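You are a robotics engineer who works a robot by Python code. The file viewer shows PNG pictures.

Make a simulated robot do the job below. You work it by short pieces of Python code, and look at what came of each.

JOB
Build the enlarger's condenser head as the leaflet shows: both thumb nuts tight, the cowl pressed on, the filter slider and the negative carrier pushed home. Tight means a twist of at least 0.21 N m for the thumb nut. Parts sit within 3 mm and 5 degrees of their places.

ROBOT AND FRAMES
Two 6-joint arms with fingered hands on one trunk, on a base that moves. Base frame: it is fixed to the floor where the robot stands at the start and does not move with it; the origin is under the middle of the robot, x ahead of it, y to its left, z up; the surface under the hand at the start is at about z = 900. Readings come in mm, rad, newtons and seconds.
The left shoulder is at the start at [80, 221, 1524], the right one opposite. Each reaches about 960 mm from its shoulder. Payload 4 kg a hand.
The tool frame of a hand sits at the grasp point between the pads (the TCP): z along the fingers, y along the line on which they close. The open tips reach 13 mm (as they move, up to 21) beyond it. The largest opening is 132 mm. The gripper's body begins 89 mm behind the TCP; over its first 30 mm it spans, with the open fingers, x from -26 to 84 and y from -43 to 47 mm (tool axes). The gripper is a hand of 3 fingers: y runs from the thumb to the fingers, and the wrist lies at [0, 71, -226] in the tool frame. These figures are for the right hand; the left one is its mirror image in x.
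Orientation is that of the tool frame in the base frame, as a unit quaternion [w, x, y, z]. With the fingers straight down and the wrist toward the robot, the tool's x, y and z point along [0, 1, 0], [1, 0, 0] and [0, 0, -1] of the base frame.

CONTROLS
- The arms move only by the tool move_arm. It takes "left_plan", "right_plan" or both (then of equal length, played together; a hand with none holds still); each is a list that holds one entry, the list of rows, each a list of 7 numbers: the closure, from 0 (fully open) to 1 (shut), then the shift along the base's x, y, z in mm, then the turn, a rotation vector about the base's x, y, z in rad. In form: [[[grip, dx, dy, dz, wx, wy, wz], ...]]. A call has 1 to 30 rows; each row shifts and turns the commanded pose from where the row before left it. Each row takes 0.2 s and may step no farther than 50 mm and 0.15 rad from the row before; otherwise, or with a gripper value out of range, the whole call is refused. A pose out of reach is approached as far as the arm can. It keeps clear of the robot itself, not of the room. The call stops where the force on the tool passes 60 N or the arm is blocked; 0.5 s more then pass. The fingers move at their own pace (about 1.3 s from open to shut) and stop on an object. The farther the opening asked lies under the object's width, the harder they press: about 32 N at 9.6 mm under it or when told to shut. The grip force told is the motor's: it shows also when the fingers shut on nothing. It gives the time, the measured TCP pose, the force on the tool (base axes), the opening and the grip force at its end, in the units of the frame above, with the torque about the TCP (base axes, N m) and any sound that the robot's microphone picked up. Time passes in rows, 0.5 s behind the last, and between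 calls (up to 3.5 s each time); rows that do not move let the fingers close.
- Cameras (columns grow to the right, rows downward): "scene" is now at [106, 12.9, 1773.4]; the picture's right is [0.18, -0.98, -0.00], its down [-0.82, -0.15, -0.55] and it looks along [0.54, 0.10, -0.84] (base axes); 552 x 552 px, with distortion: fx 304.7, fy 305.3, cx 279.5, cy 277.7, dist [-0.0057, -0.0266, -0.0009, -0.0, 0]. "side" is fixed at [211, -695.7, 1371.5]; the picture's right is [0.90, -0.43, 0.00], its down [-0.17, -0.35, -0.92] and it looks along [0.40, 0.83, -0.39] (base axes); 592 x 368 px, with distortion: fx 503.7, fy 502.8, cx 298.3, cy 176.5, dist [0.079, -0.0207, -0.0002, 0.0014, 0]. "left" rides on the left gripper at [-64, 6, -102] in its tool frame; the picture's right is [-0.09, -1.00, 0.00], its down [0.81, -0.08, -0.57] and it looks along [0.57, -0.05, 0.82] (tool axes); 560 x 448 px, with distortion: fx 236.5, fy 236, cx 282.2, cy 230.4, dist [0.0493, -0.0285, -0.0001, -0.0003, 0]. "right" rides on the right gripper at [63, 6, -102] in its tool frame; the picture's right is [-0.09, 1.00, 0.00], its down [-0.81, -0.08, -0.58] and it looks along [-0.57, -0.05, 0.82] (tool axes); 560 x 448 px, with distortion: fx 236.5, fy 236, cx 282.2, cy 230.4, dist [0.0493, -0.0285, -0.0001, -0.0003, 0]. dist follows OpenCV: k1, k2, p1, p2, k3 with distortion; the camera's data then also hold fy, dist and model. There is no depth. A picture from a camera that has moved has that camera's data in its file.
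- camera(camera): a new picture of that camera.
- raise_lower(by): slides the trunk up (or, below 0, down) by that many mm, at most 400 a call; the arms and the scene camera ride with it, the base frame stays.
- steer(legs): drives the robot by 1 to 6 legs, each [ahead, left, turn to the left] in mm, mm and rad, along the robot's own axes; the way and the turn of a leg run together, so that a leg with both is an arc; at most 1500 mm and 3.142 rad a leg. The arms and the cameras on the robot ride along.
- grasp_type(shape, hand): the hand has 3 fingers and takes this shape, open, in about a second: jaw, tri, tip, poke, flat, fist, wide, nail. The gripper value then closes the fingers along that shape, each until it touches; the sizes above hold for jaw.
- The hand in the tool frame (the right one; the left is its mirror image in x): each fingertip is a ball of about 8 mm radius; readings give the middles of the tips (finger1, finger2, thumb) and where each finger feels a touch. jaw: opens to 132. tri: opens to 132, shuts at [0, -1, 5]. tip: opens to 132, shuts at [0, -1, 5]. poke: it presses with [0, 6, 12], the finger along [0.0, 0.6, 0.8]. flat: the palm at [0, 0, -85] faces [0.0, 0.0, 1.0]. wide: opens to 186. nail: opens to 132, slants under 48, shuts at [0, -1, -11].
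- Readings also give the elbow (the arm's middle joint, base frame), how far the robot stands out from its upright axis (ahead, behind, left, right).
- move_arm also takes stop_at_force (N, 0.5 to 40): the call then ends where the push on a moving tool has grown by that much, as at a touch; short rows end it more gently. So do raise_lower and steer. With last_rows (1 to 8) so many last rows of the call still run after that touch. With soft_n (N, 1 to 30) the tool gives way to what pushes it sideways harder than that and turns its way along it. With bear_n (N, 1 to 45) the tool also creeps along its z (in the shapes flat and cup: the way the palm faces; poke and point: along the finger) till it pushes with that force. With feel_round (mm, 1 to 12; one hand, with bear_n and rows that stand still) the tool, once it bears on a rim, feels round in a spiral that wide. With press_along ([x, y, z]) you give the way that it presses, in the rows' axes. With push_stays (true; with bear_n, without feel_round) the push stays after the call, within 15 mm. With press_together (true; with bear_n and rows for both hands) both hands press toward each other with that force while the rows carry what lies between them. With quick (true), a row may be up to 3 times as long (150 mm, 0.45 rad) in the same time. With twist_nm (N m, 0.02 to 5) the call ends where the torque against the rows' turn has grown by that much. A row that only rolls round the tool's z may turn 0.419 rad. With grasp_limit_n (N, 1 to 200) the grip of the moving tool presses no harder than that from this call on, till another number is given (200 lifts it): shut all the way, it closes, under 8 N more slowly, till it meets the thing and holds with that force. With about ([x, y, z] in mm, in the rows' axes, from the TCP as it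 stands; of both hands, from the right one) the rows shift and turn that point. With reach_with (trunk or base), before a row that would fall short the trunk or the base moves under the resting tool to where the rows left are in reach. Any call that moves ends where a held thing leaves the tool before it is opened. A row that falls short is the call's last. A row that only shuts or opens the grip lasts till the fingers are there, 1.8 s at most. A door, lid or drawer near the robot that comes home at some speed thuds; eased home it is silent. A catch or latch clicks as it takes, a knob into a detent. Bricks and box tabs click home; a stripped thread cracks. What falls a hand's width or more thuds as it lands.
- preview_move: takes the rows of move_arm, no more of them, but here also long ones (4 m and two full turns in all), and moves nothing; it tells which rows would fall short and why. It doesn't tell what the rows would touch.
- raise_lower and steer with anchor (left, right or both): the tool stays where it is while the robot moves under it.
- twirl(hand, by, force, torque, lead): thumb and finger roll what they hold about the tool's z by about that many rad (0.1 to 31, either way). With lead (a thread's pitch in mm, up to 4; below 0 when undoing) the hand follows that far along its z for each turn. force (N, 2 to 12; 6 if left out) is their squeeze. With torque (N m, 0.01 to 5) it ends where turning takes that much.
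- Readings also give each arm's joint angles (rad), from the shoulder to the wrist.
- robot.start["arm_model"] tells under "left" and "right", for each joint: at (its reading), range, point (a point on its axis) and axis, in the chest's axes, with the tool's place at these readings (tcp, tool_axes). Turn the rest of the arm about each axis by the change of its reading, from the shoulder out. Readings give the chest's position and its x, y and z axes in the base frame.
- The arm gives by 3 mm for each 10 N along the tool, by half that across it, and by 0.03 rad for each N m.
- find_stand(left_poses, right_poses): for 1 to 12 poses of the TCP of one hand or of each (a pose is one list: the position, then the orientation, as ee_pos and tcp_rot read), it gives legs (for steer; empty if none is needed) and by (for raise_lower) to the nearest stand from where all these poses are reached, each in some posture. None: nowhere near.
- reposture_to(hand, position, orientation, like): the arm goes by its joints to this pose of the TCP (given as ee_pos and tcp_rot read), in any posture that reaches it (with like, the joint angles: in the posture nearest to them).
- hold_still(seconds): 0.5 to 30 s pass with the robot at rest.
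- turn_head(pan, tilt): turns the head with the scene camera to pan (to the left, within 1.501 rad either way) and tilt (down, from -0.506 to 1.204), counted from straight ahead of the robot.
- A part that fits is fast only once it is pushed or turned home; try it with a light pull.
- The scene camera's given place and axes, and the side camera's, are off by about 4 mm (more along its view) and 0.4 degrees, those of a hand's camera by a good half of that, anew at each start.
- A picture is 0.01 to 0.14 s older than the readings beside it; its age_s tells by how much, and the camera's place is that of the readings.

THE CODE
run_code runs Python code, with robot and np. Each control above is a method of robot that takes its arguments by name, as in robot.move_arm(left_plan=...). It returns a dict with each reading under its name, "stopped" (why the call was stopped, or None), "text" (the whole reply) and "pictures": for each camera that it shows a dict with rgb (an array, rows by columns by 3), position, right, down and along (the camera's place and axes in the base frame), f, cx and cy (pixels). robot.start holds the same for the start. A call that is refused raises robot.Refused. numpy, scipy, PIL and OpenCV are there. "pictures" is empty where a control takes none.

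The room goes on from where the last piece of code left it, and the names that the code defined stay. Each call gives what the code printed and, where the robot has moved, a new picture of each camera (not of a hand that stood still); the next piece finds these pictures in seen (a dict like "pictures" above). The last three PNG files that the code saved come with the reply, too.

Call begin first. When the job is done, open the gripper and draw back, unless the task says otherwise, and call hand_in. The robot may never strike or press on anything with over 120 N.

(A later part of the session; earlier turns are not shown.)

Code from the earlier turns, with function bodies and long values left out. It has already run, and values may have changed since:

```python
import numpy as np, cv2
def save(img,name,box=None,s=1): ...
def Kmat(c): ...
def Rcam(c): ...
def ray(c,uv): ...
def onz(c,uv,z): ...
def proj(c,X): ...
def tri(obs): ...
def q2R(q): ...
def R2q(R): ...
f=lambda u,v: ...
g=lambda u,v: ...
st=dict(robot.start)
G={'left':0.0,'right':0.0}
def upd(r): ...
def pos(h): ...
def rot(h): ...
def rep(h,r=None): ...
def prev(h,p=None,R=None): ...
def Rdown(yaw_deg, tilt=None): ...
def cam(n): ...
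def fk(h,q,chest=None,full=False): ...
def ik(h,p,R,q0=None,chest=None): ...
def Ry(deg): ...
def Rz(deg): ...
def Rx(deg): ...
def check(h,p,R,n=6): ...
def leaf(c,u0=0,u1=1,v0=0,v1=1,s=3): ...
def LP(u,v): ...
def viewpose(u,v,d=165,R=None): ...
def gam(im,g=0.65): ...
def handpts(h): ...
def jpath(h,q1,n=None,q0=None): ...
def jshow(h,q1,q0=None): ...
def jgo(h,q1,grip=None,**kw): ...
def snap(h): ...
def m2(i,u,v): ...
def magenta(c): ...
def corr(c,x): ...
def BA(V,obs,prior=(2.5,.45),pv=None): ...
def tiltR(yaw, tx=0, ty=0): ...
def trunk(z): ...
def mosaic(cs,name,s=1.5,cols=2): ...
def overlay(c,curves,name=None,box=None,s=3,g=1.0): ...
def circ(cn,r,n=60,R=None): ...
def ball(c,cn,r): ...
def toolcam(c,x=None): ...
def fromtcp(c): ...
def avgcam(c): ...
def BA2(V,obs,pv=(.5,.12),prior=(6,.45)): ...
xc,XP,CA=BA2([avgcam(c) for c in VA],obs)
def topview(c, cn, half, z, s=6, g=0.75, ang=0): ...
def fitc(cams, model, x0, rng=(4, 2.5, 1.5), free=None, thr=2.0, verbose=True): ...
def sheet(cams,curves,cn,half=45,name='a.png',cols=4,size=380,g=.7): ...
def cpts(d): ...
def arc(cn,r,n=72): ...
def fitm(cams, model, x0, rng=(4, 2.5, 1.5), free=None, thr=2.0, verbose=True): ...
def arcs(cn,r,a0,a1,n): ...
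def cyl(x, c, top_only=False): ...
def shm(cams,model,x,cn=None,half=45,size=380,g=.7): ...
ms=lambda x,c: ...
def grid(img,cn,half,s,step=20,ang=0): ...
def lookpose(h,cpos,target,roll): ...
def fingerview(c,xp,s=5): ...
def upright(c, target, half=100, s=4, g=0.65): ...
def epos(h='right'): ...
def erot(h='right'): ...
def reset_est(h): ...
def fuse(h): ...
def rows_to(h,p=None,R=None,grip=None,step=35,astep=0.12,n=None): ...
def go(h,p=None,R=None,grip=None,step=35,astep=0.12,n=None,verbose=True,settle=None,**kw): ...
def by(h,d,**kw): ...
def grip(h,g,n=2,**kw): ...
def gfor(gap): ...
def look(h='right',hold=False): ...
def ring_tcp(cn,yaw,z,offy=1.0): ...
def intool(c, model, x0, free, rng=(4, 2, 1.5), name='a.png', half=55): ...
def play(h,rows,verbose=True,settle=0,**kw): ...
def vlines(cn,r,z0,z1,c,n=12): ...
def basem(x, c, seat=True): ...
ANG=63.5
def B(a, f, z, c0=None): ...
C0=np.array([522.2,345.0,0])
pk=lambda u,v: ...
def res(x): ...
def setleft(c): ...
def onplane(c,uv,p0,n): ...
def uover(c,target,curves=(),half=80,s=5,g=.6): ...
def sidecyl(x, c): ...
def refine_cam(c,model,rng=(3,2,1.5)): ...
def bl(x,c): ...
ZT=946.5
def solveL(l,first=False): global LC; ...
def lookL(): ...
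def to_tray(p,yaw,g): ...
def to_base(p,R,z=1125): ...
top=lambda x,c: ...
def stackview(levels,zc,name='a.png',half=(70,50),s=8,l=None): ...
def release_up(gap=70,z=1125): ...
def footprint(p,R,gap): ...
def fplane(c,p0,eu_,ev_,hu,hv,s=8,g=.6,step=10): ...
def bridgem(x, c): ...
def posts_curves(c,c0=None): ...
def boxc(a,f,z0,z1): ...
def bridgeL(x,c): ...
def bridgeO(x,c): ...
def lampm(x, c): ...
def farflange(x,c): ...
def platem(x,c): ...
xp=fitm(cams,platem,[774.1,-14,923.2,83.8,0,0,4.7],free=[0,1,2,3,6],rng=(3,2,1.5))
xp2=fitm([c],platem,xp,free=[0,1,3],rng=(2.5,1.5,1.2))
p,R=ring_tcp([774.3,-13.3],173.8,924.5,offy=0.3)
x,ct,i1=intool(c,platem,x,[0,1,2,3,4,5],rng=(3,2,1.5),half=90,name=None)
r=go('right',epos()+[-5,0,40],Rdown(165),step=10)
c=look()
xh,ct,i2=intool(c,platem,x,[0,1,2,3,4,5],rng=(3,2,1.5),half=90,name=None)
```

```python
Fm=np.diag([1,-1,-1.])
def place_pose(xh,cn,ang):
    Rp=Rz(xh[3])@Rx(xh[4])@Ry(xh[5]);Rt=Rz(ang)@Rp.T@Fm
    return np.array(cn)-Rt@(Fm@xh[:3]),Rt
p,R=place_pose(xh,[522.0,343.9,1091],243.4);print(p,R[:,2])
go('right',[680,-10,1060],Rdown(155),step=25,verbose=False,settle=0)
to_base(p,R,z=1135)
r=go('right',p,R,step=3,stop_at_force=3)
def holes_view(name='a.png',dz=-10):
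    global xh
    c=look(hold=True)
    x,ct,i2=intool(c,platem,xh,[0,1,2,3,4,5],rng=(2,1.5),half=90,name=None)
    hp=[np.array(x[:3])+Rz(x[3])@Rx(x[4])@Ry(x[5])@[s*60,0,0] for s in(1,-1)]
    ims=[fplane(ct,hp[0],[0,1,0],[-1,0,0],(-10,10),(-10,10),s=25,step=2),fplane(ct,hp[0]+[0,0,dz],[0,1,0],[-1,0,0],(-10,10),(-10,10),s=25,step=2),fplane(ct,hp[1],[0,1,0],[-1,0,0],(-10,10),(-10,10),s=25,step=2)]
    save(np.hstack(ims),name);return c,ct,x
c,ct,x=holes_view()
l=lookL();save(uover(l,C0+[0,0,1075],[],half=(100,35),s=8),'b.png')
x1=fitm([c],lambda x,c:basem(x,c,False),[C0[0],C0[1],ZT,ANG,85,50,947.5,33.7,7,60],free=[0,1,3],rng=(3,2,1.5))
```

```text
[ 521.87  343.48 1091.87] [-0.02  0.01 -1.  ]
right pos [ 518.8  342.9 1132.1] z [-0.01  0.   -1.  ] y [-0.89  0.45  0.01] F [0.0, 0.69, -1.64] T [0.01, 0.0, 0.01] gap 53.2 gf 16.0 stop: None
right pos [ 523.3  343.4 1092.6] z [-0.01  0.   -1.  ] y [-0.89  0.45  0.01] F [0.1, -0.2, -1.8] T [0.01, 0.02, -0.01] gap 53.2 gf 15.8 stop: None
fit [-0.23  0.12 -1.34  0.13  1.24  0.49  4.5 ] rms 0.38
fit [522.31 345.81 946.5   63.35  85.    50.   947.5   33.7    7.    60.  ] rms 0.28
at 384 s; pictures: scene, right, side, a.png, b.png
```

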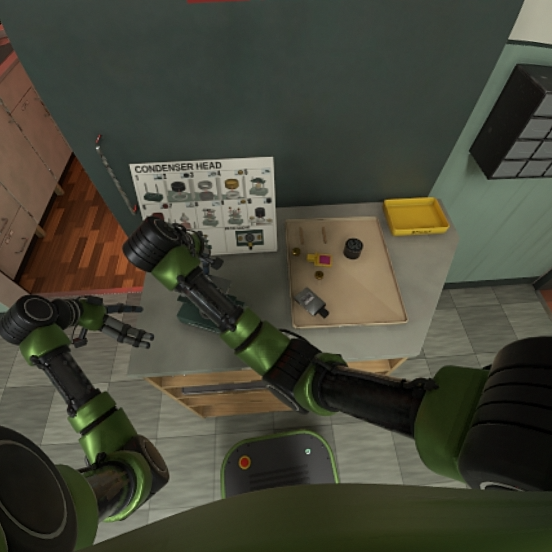

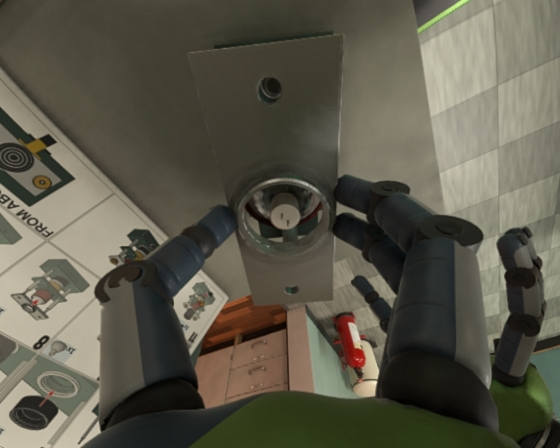

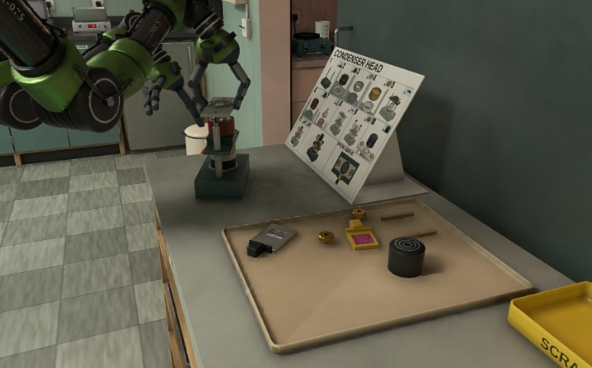

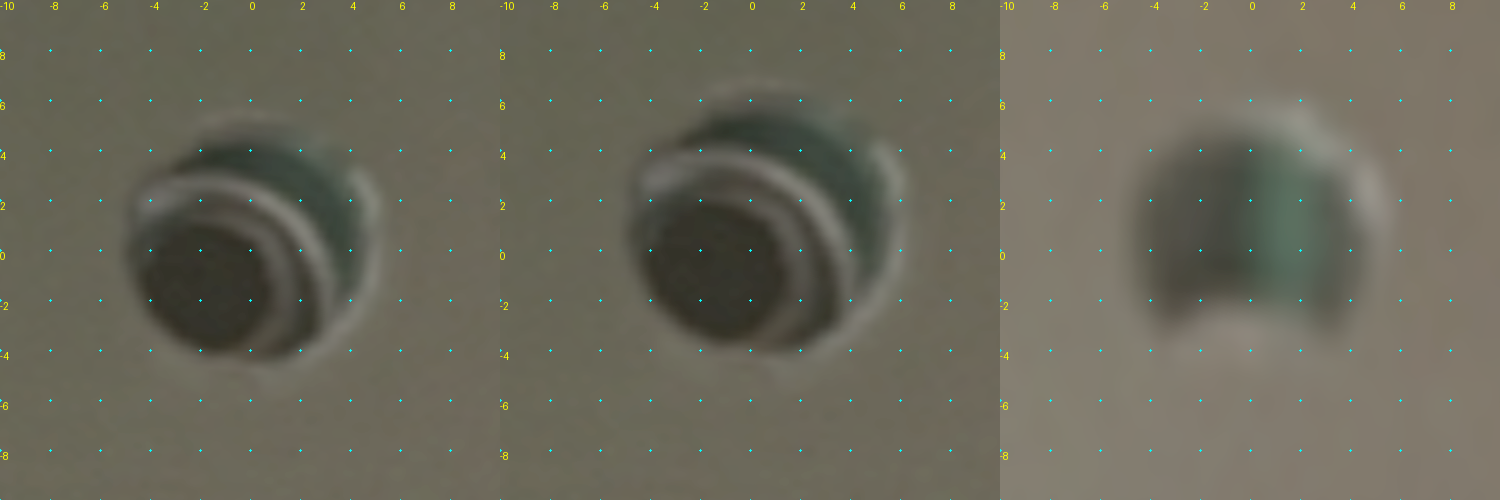

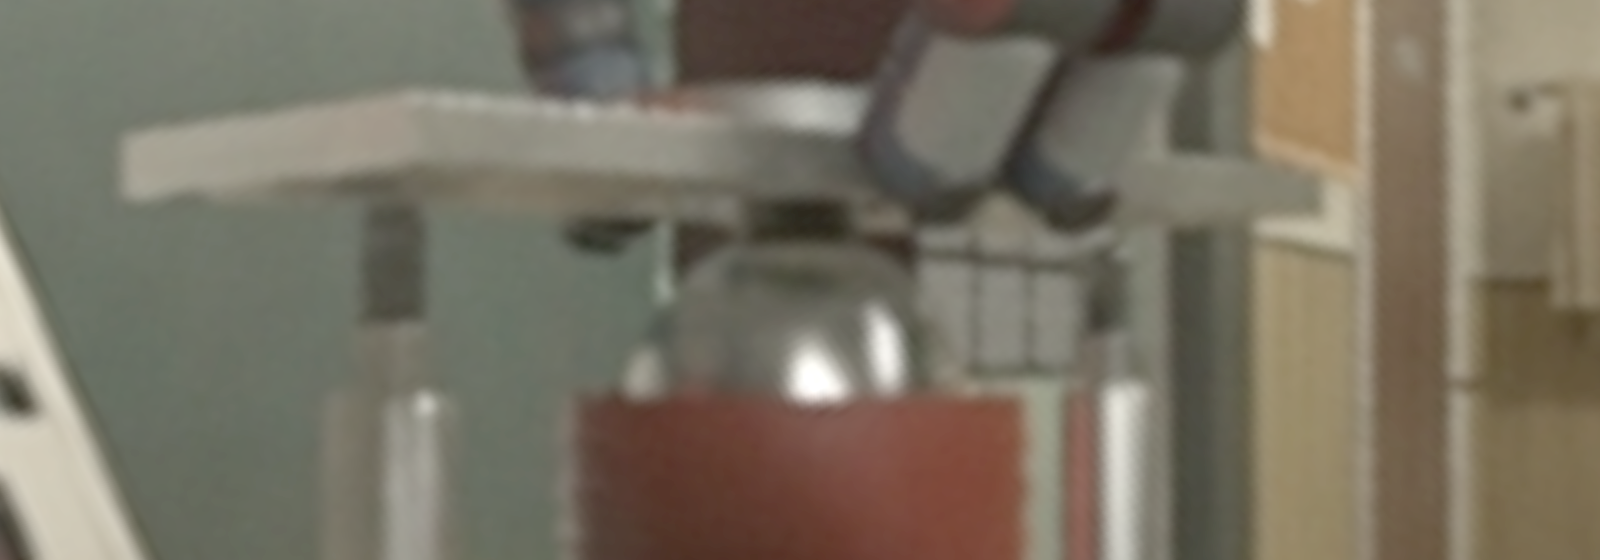

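```python
by('right',erot()@[1.0,1.4,0]+[0,0,-1])
c,ct,x=holes_view(dz=-9)
cn=epos()+erot()@(Fm@x[:3])
xw=fitm([c],platem,[cn[0],cn[1],cn[2],243.4,0,0,4.5],free=[0,1,2,3,4,5],rng=(2,1.5,1.2))
def seenpost(x,c): return vlines(np.array(x[:2]),7,1012,1035,c,15)
xq=fitm([c],seenpost,np.r_[B(60,0,0)[:2]],rng=(2.5,1.5));print('far post, relative to plate',Rz(xw[3]).T@np.r_[xq-xw[:2],0])
def neckm(x,c): return [circ(x[:3],8,30)]
xn=fitm([c],neckm,[522.8,343.9,1093.5],free=[0,1],rng=(2.5,1.5));print('neck rel',Rz(xw[3]).T@np.r_[xn[:2]-xw[:2],0])
save(overlay(c,[(np.vstack(seenpost(xq,c)),'red'),(np.vstack(neckm(xn,c)),'cyan'),(np.vstack(platem(xw,c)),'lime')],box=(220,160,350,310),s=6,g=.6),'b.png')
l=lookL();save(uover(l,C0+[0,0,1075],[],half=(100,35),s=8),'c.png')
```

```text
right pos [ 522.5  343.4 1091.5] z [-0.01  0.   -1.  ] y [-0.89  0.45  0.01] F [-0.74, 0.23, -1.2] T [0.03, -0.01, 0.0] gap 53.2 gf 16.4 stop: None
fit [-0.3   0.17 -1.16  0.22  0.83  0.37  4.5 ] rms 0.43
fit [ 521.82  343.3  1090.22  243.42   -0.02    0.16    4.5 ] rms 0.29
fit [546.12 392.69] rms 0.34
far post, relative to plate [-55.05  -0.37   0.  ]
fit [ 522.43  344.11 1093.5 ] rms 0.27
neck rel [-1.    0.18  0.  ]
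at 385 s; pictures: scene, side, a.png, b.png, c.png
```

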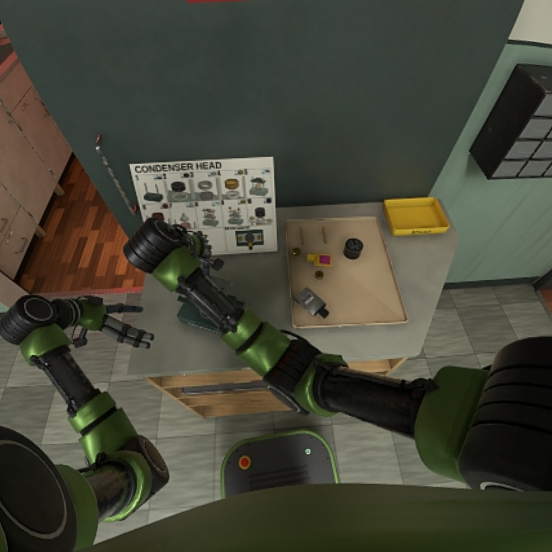

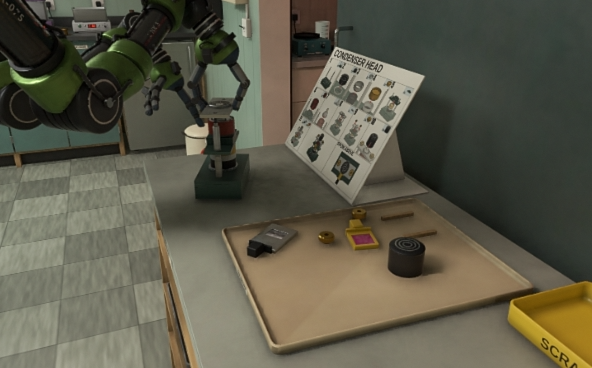

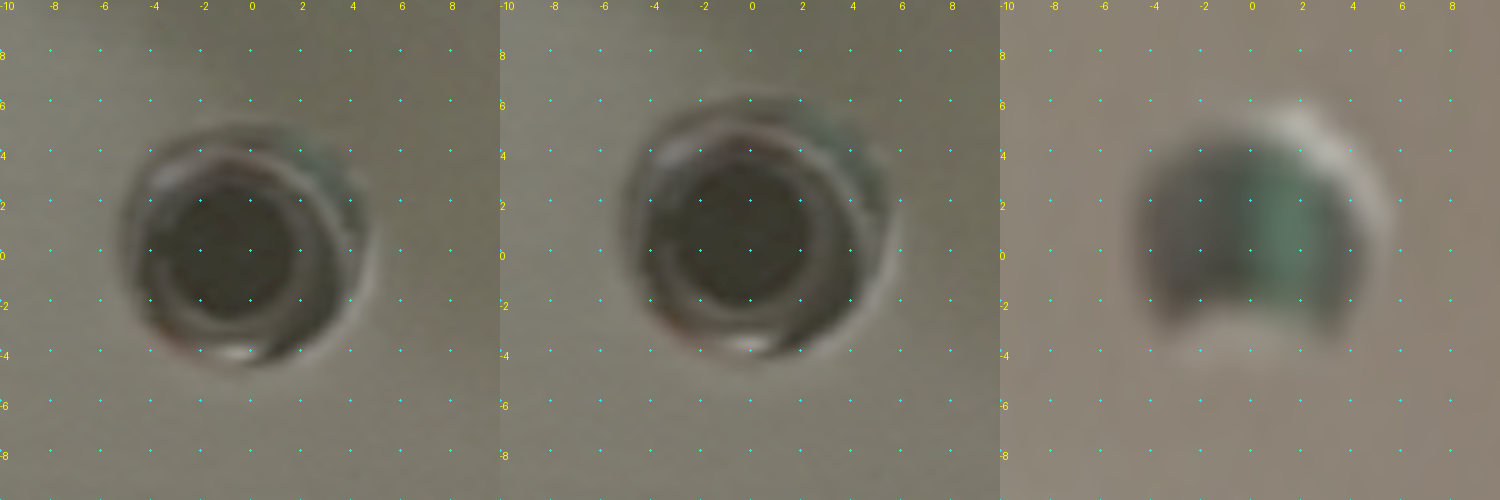

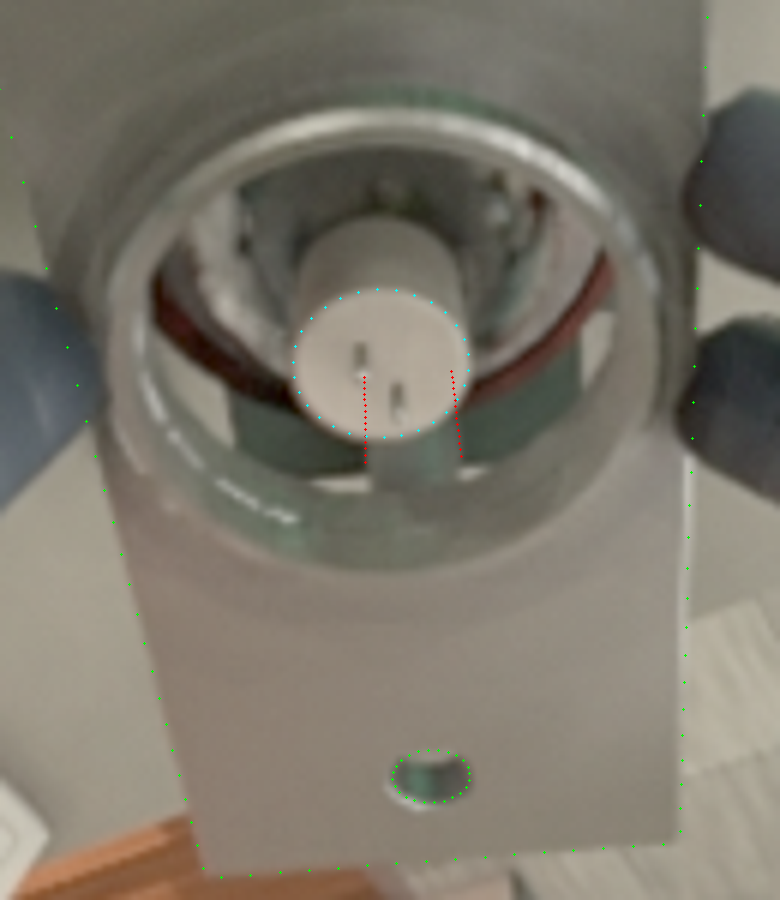

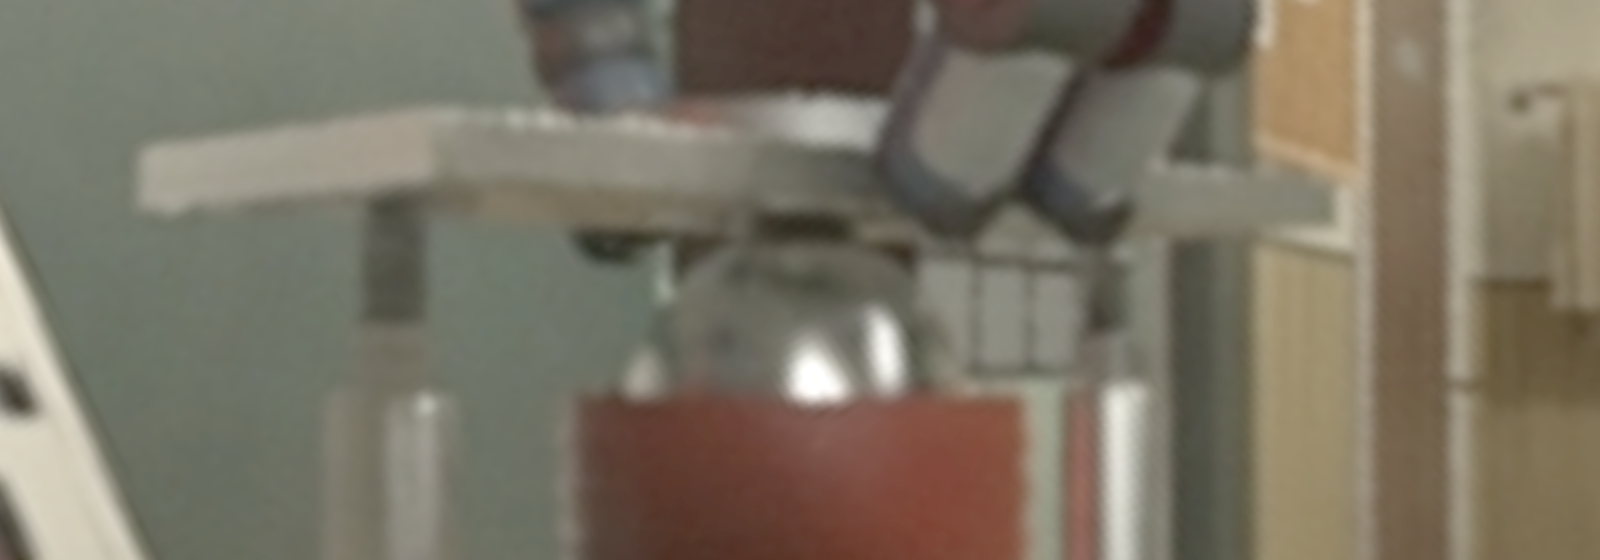

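```python
by('right',erot()@[-.4,.25,0],verbose=False)
r=by('right',[0,0,-27],step=1,stop_at_force=3)
c,ct,x=holes_view(dz=0)
l=lookL();save(uover(l,C0+[0,0,1065],[],half=(100,40),s=8),'c.png')
```

```text
right pos [ 521.6  344.2 1069.4] z [-0.01  0.   -1.  ] y [-0.89  0.45  0.01] F [0.3, 0.2, 1.2] T [0.01, 0.0, 0.02] gap 53.2 gf 16.2 stop: stopped in row 25 (right hand): the force on the tool changed by as much as was asked; the commanded pose now lies on the row's line, as far along as the tool got
fit [-0.4   0.31 -0.48  0.13 -0.71  0.04  4.5 ] rms 0.49
at 392 s; pictures: scene, right, side, a.png, c.png
```

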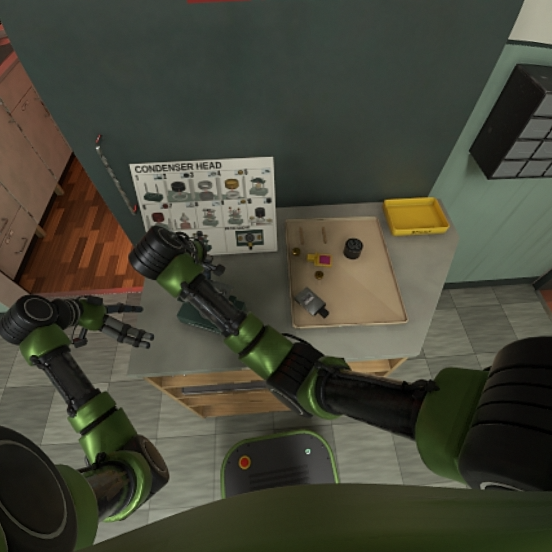

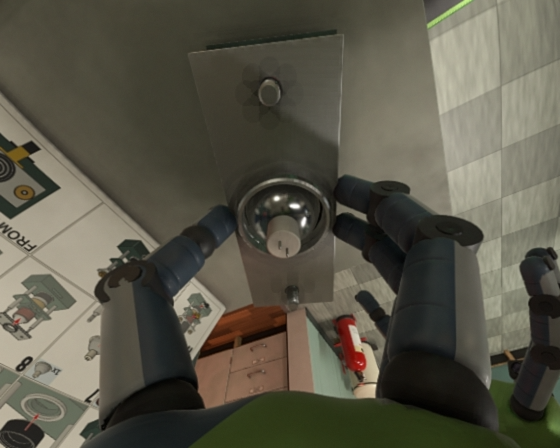

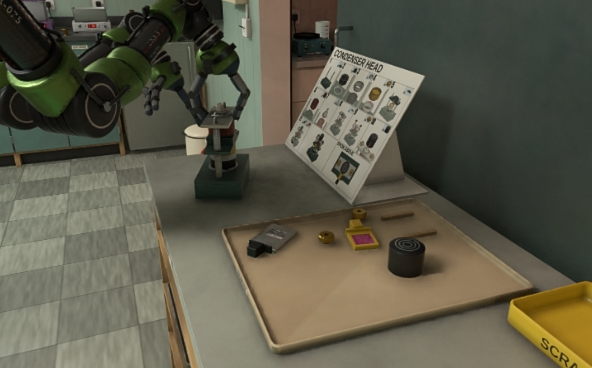

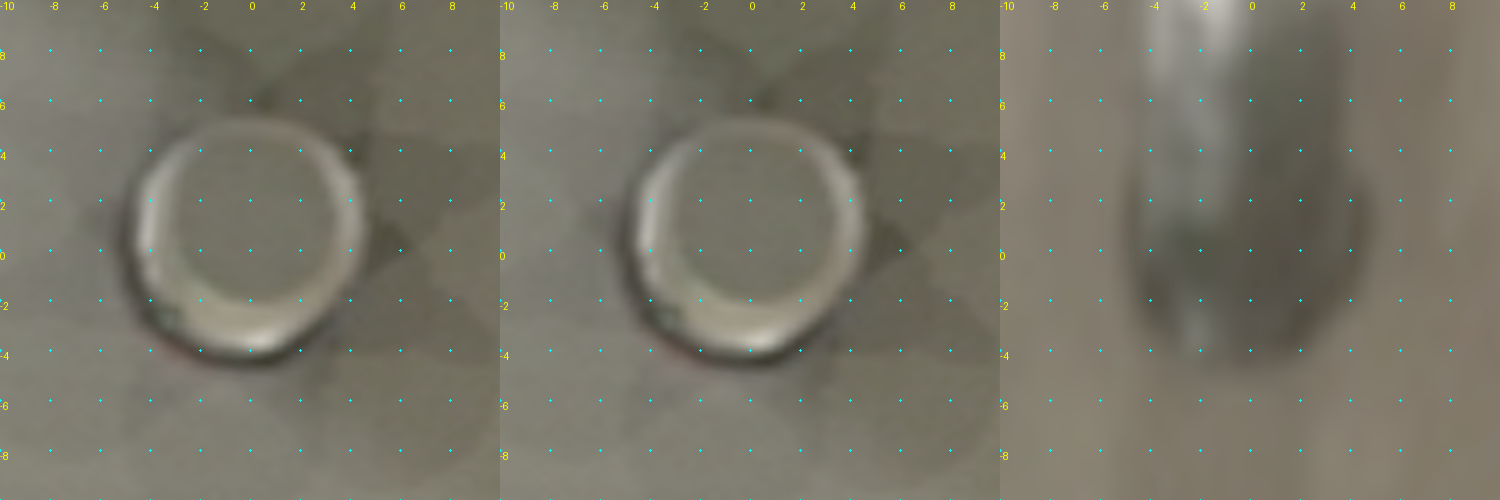

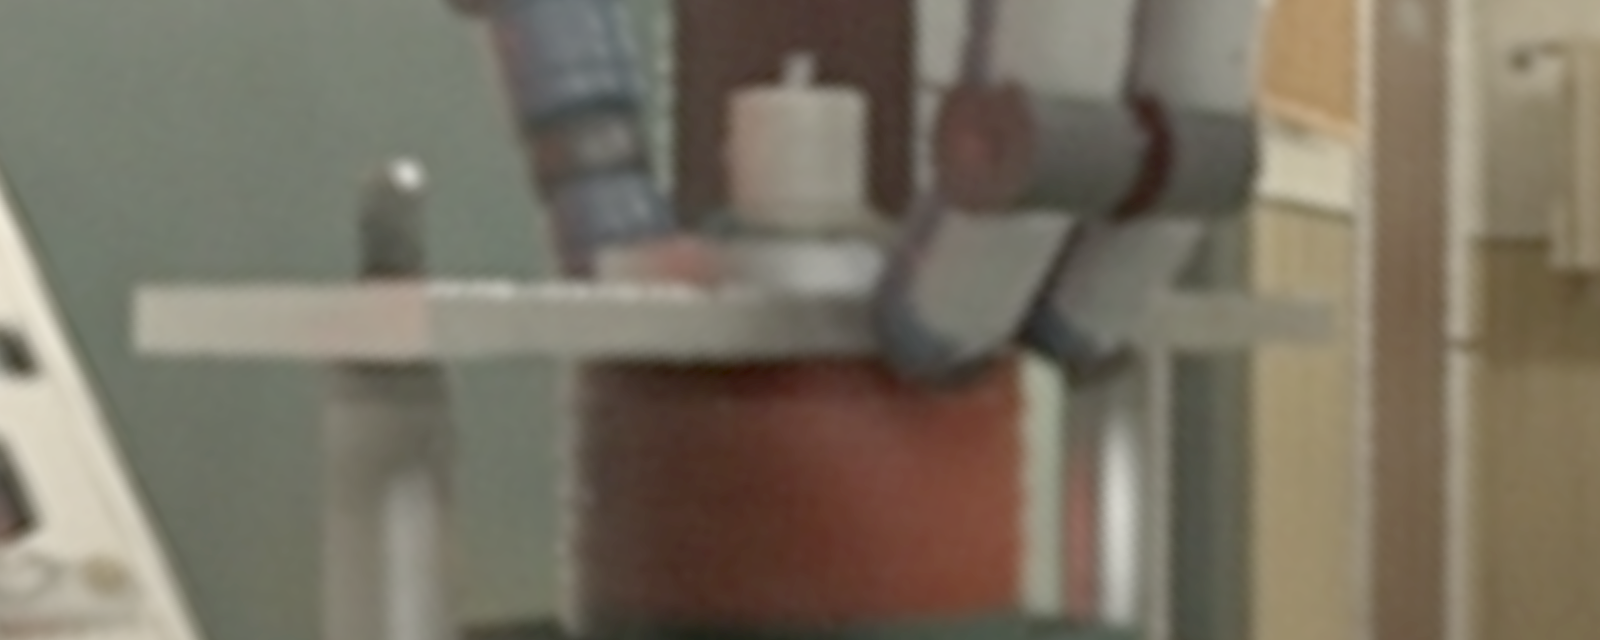

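```python
r=play('right',[[G['right'],0,0,0,0,0,0]]*5,bear_n=4)
release_up(70,1140)
l=lookL();save(uover(l,C0+[0,0,1030],[],half=(100,80),s=6),'c.png')
cT=look(hold=True)
xw=fitm([cT],platem,[522,344,1068.5,243.4,0,0,4.5],free=[0,1,2,3],rng=(2.5,1.5,1.2))
go('right',[540,200,1145],Rdown(165),verbose=False,settle=0)
go('right',[604,3,1080],Rdown(150),verbose=False,settle=0)
go('right',[604.5,3,965],Rdown(150),grip=gfor(44));n1=look()
xn1=fitm([n1,CA[3],CA[4],CA[7],CA[0]],cyl,[604.5,3.1,922.5,14,9],rng=(2.5,1.5,1.2))
xn2=fitm([n1,CA[3],CA[4],CA[0],CA[8]],cyl,[708,58.6,922,14,9],rng=(2.5,1.5,1.2))
mosaic(shm([n1,CA[3],CA[4],CA[7]],cyl,xn1,half=25)+shm([n1,CA[3],CA[4],CA[8]],cyl,xn2,half=25),'a.png',1,4)
```

```text
right pos [ 520.6  343.  1070.6] z [-0.01  0.   -1.  ] y [-0.89  0.45  0.01] F [-0.16, -0.42, 1.96] T [0.0, 0.0, 0.03] gap 53.2 gf 16.0 stop: None
right pos [ 520.7  343.8 1098. ] z [-0.01  0.   -1.  ] y [-0.89  0.45  0.01] F [0.6, 1.2, 0.0] T [-0.02, 0.0, 0.01] gap 68.6 gf 0.1 stop: None
fit [ 522.21  343.   1069.73  243.25    0.      0.      4.5 ] rms 0.31
right pos [603.5   3.7 963.8] z [-0.01  0.   -1.  ] y [-0.86  0.5   0.01] F [0.09, 0.22, -0.3] T [-0.02, 0.01, 0.0] gap 43.3 gf 0.0 stop: None
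fit [604.93   3.14 922.11  13.96   7.87] rms 0.28
fit [708.72  57.73 922.16  13.85   9.02] rms 0.3
at 405 s; pictures: scene, right, side, c.png, a.png
```

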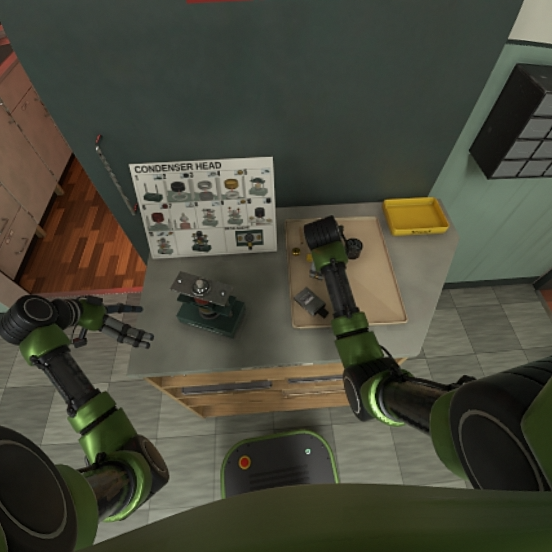

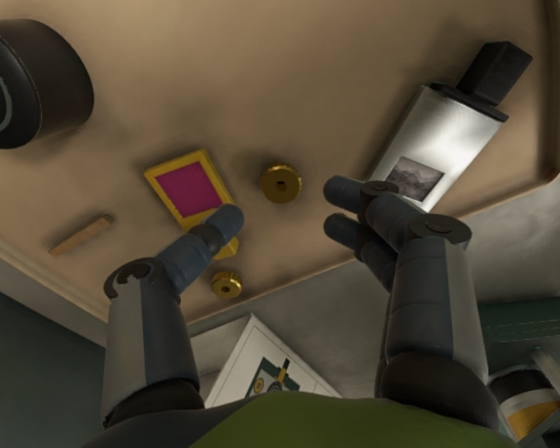

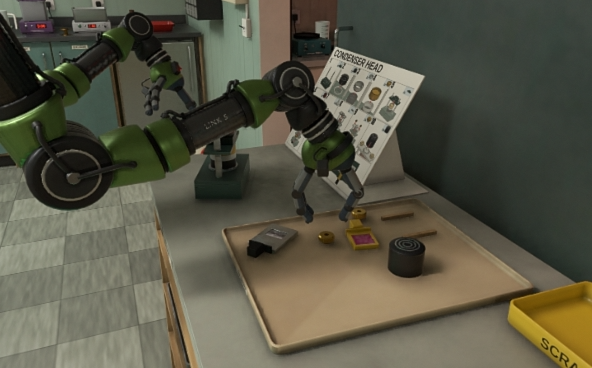

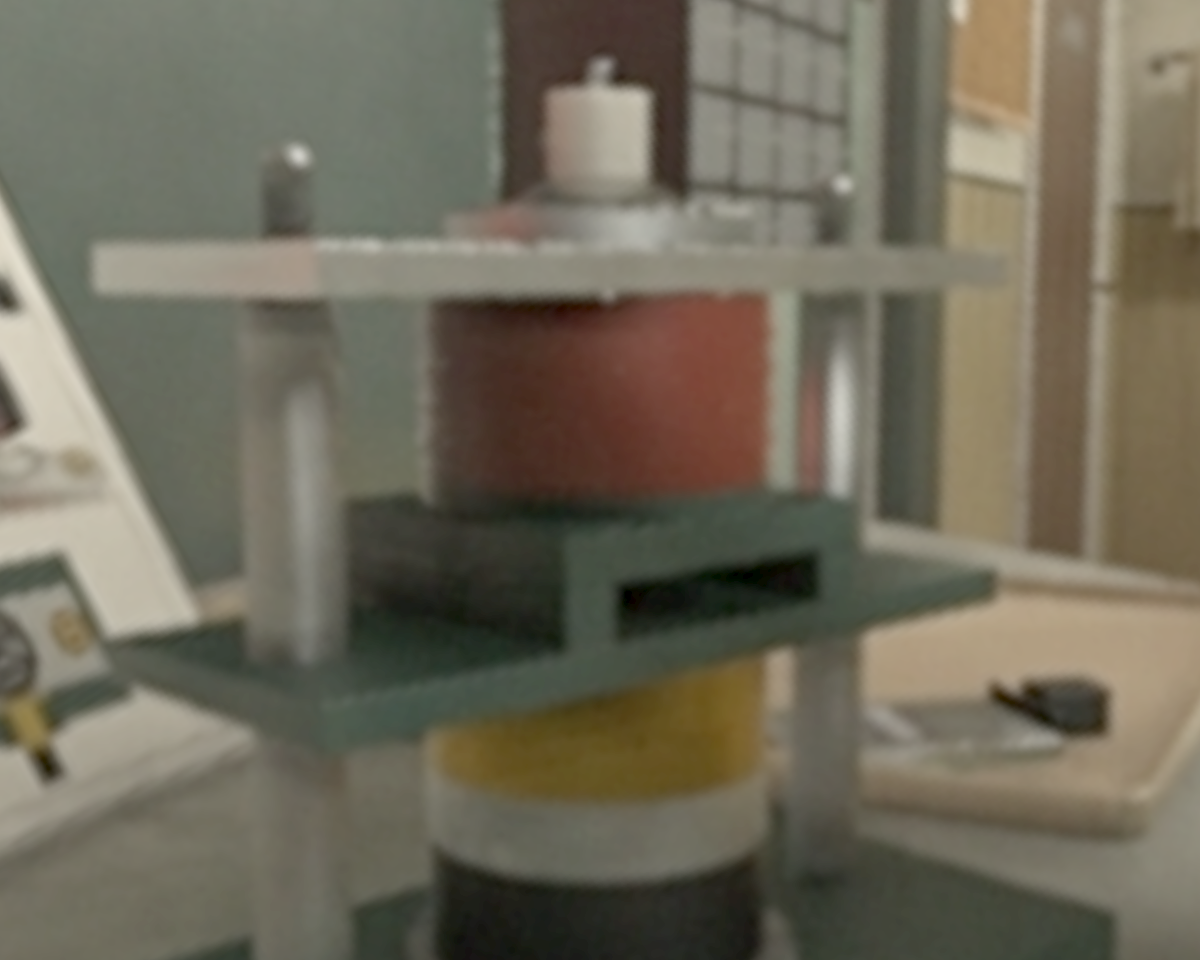

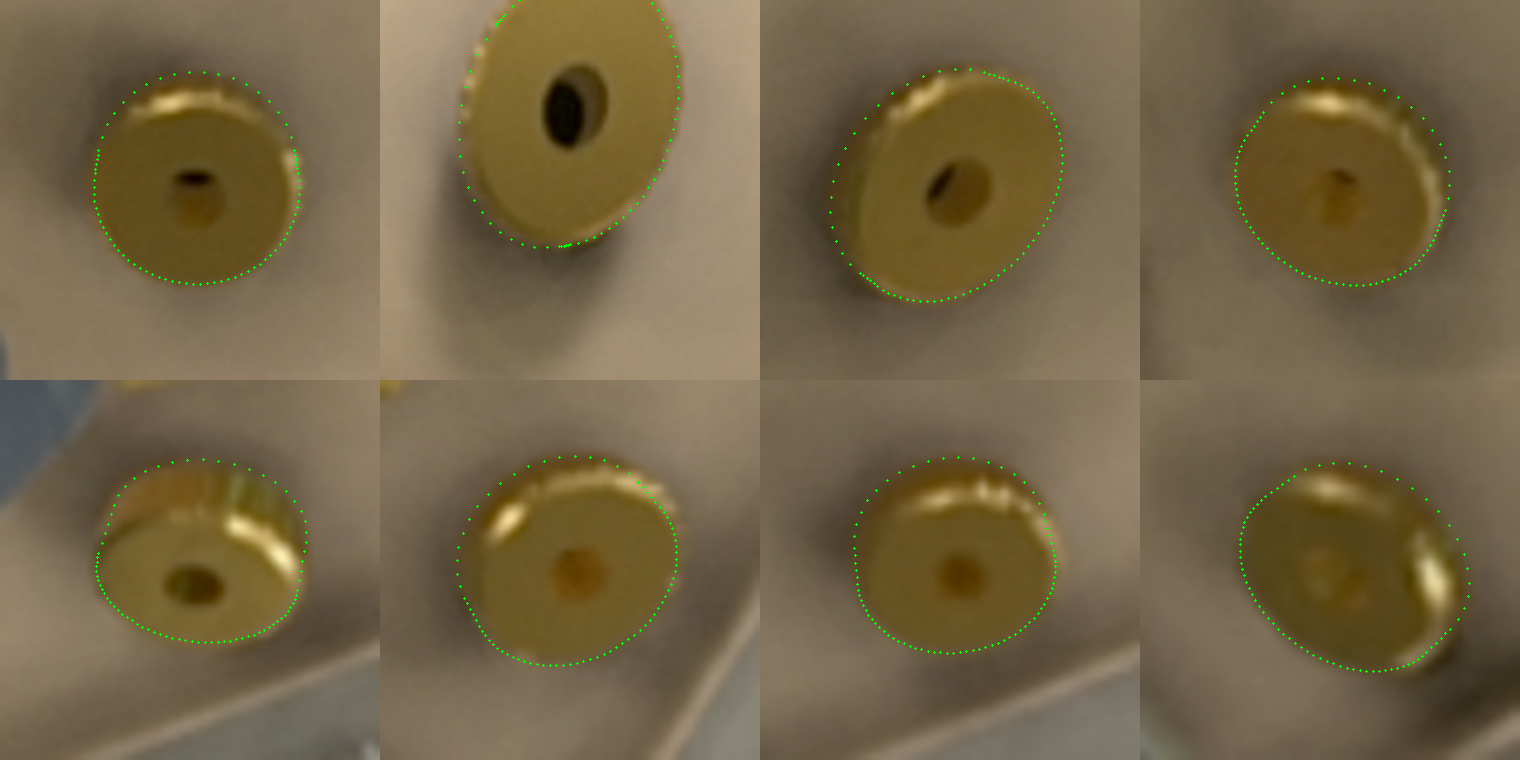

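```python
upd(robot.grasp_type(shape='tip',hand='right'));G['right']=0
p,R=ring_tcp((604.9,3.1),118,950,offy=2.0)
go('right',np.r_[p[:2],965],R,grip=gfor(37))
go('right',p,R)
c=look(hold=True)
x=fitm([c],cyl,[604.9,3.1,922.2,14,9],free=[0,1],rng=(2.5,1.5,1.2))
p,R=ring_tcp(x[:2],118,923.2,offy=2.0)
i0=overlay(c,[(np.vstack(footprint(p,R,37)),'red')],box=(200,120,375,295),s=4,g=.7)
r=go('right',p,R,step=2,stop_at_force=3)
c=look();x,ct,i1=intool(c,cyl,[0,-2,-1,14,9],[0,1,2],rng=(3,1.5,1.2),name=None,half=35)
mosaic([i0,i1],'a.png',1,2)
```

```text
right pos [606.9   0.9 966.1] z [ 0. -0. -1.] y [-0.47  0.88 -0.  ] F [-0.32, -0.16, -0.08] T [-0.01, -0.02, 0.02] gap 37.2 gf 0.1 stop: None
right pos [606.4   1.4 951.4] z [ 0. -0. -1.] y [-0.47  0.88 -0.  ] F [0.33, 0.06, -0.61] T [-0.01, -0.01, 0.01] gap 36.6 gf 0.0 stop: None
fit [604.35   2.72 922.2   14.     9.  ] rms 0.33
right pos [607.6   0.9 923.8] z [-0. -0. -1.] y [-0.47  0.88 -0.  ] F [0.2, 0.3, -0.3] T [-0.02, -0.04, -0.01] gap 36.6 gf 0.1 stop: None
fit [-0.14 -2.38 -2.87 14.    9.  ] rms 0.21
at 412 s; pictures: scene, right, side, a.png
```

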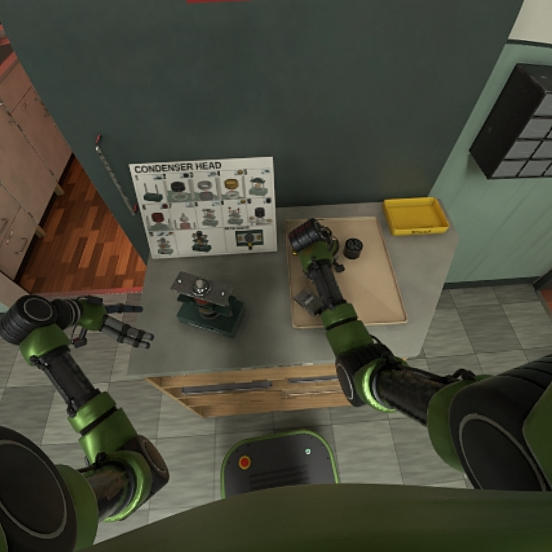

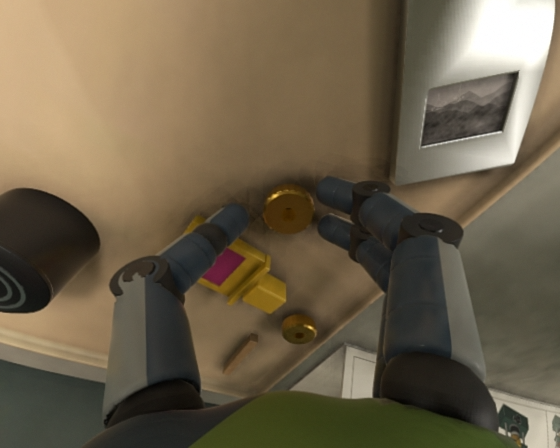

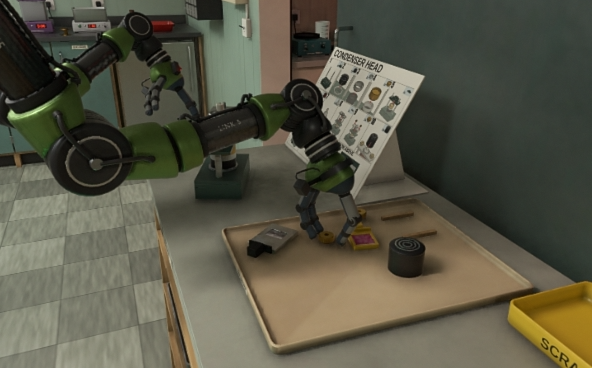

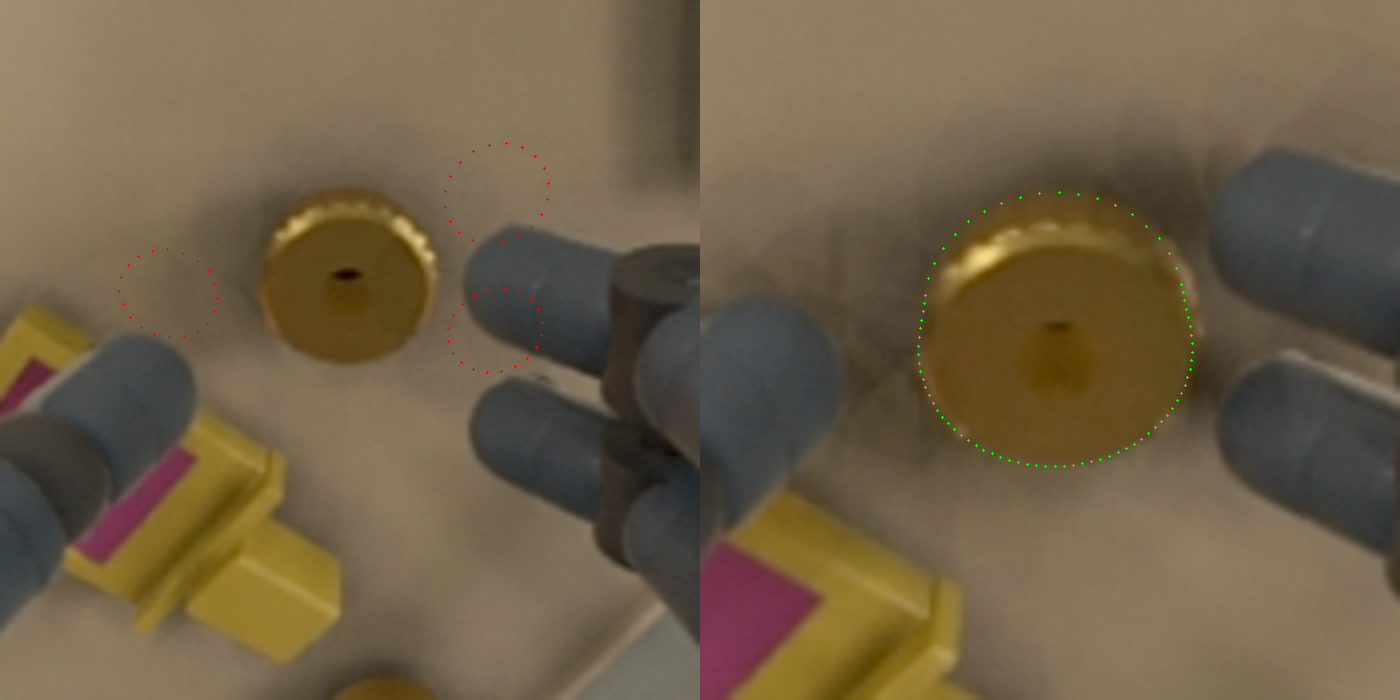

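```python
r=by('right',[0,0,-1.6],step=.8,stop_at_force=2.5)
r=grip('right',gfor(10),n=5,grasp_limit_n=8);print(st['right_fingertips'],r.get('right_touch'))
by('right',[0,0,8],step=2);r=by('right',[0,0,40],step=10);print(st['right_fingertips'],r.get('right_touch'))
c=look();xh,ct,i2=intool(c,cyl,[0,-2,-1,14,9],[0,1,2],rng=(3,1.5,1.2),half=35)
```

```text
right pos [607.8   1.9 922.5] z [-0. -0. -1.] y [-0.47  0.88 -0.  ] F [0.4, 0.1, -1.1] T [0.03, -0.01, 0.01] gap 36.6 gf 0.1 stop: None
right pos [608.1   1.3 921.7] z [-0. -0. -1.] y [-0.47  0.88 -0.  ] F [-0.1, -0.02, 0.21] T [0.03, 0.0, 0.01] gap 21.0 gf 7.8 stop: None
[[11.6, 18.3, 5.0], [-12.0, 18.0, 4.5], [-1.2, -18.5, 3.4]] [[7.1, 12.2, 4.7], [-10.0, 12.4, 5.3], [-0.2, -12.3, 4.5]]
right pos [606.    0.5 929.5] z [-0. -0. -1.] y [-0.47  0.88 -0.  ] F [0.07, 0.17, -0.3] T [-0.01, -0.02, 0.01] gap 21.0 gf 7.9 stop: None
right pos [605.4   0.9 970.7] z [-0. -0. -1.] y [-0.47  0.88 -0.  ] F [-0.38, 0.06, 0.61] T [0.0, -0.01, 0.0] gap 21.0 gf 7.9 stop: None
[[11.6, 18.3, 5.0], [-12.0, 18.0, 4.5], [-1.2, -18.5, 3.4]] [[8.2, 12.9, 4.6], [-9.6, 11.6, 5.6], [-0.2, -12.4, 4.2]]
fit [ 0.27 -1.5  -0.01 14.    9.  ] rms 0.25
at 418 s; pictures: scene, right, side, a.png
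```

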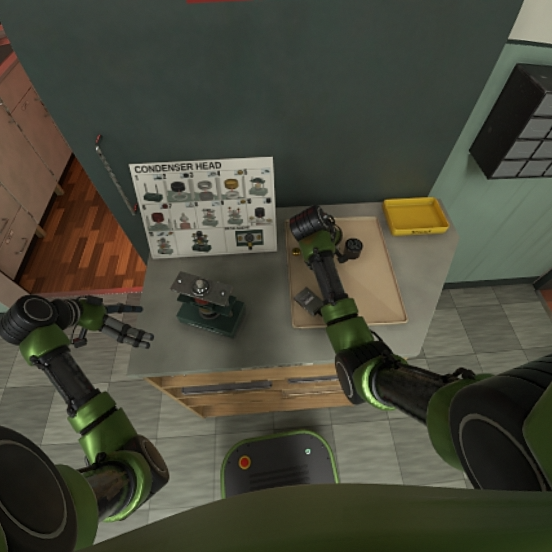

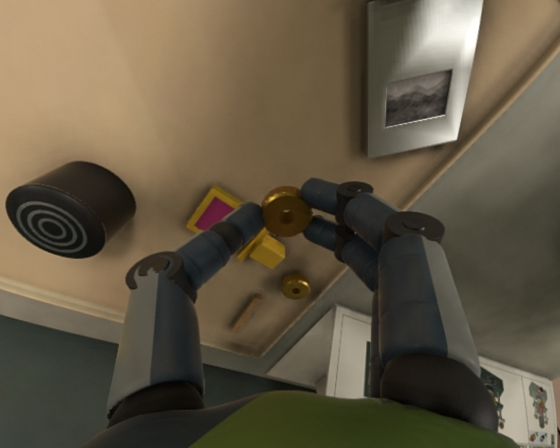

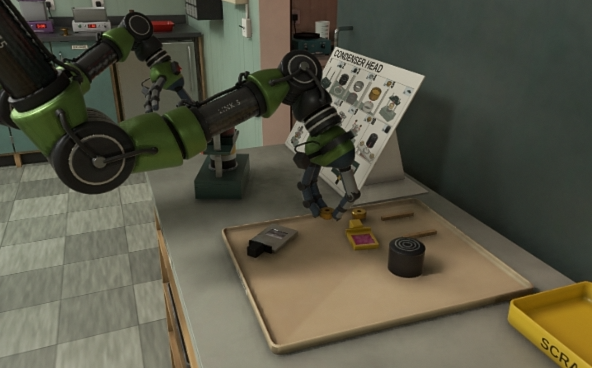

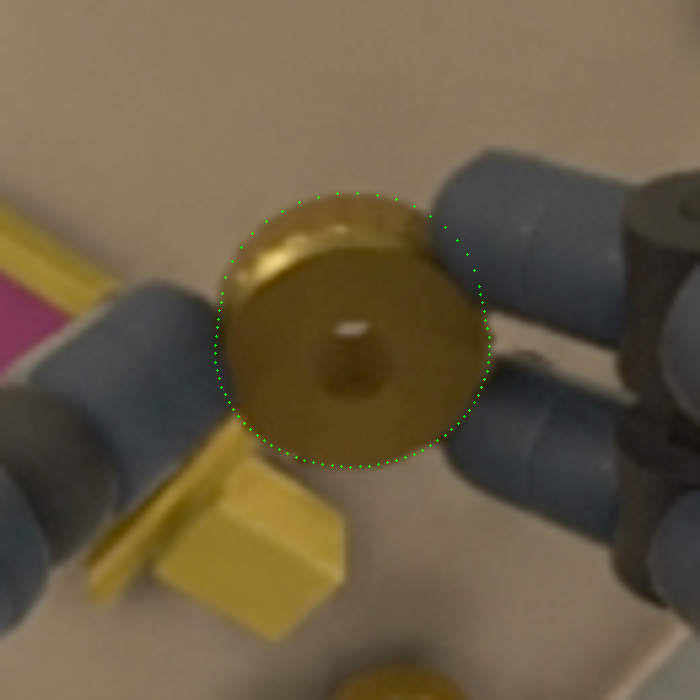

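```python
CP=np.array([522.2,343.8,0]);ANGP=63.35
def stud(s): return CP+Rz(ANGP)@[60*s,0,0]
R=Rdown(165);ih=np.array([xh[0],-xh[1],0])
p=stud(1)+[0,0,1129]-R@ih
to_base(p,R,z=1140)
go('right',p,R)
c=look(hold=True)
def studm(x,c): return [circ([x[0],x[1],x[2]],x[3],30)]
xs=fitm([c],cyl,np.r_[stud(1)[:2],1081.3,3.9,12],free=[0,1],rng=(2.5,1.5,1.2))
xw=fitm([c],platem,[522,344,1069,243.4,0,0,4.5],free=[0,1,2,3],rng=(2.5,1.5,1.2));print('hole by plate',xw[:3]+Rz(xw[3])@[-60,0,0])
cn=epos()+erot()@ih
x=fitm([c],cyl,[cn[0],cn[1],cn[2],14,9],free=[0,1],rng=(2,1.5,1.2))
save(overlay(c,[(np.vstack(cyl(xs,c)),'red'),(np.vstack(cyl(x,c)),'lime')],box=(245,150,325,245),s=9,g=.6),'a.png')
```

```text
right pos [ 549.5  396.3 1139.2] z [ 0. -0. -1.] y [-0.97  0.26 -0.  ] F [0.34, 0.51, -0.88] T [0.01, -0.01, 0.0] gap 21.0 gf 8.0 stop: None
right pos [ 550.   398.7 1129.2] z [ 0. -0. -1.] y [-0.97  0.26 -0.  ] F [0.2, -0.13, -0.75] T [-0.01, 0.02, 0.04] gap 21.0 gf 7.6 stop: None
fit [ 548.97  397.52 1081.3     3.9    12.  ] rms 0.34
fit [ 522.68  344.74 1067.95  243.27    0.      0.      4.5 ] rms 0.24
hole by plate [ 549.66  398.33 1067.95]
fit [ 548.97  398.17 1129.07   14.      9.  ] rms 0.27
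at 425 s; pictures: scene, right, side, a.png
```

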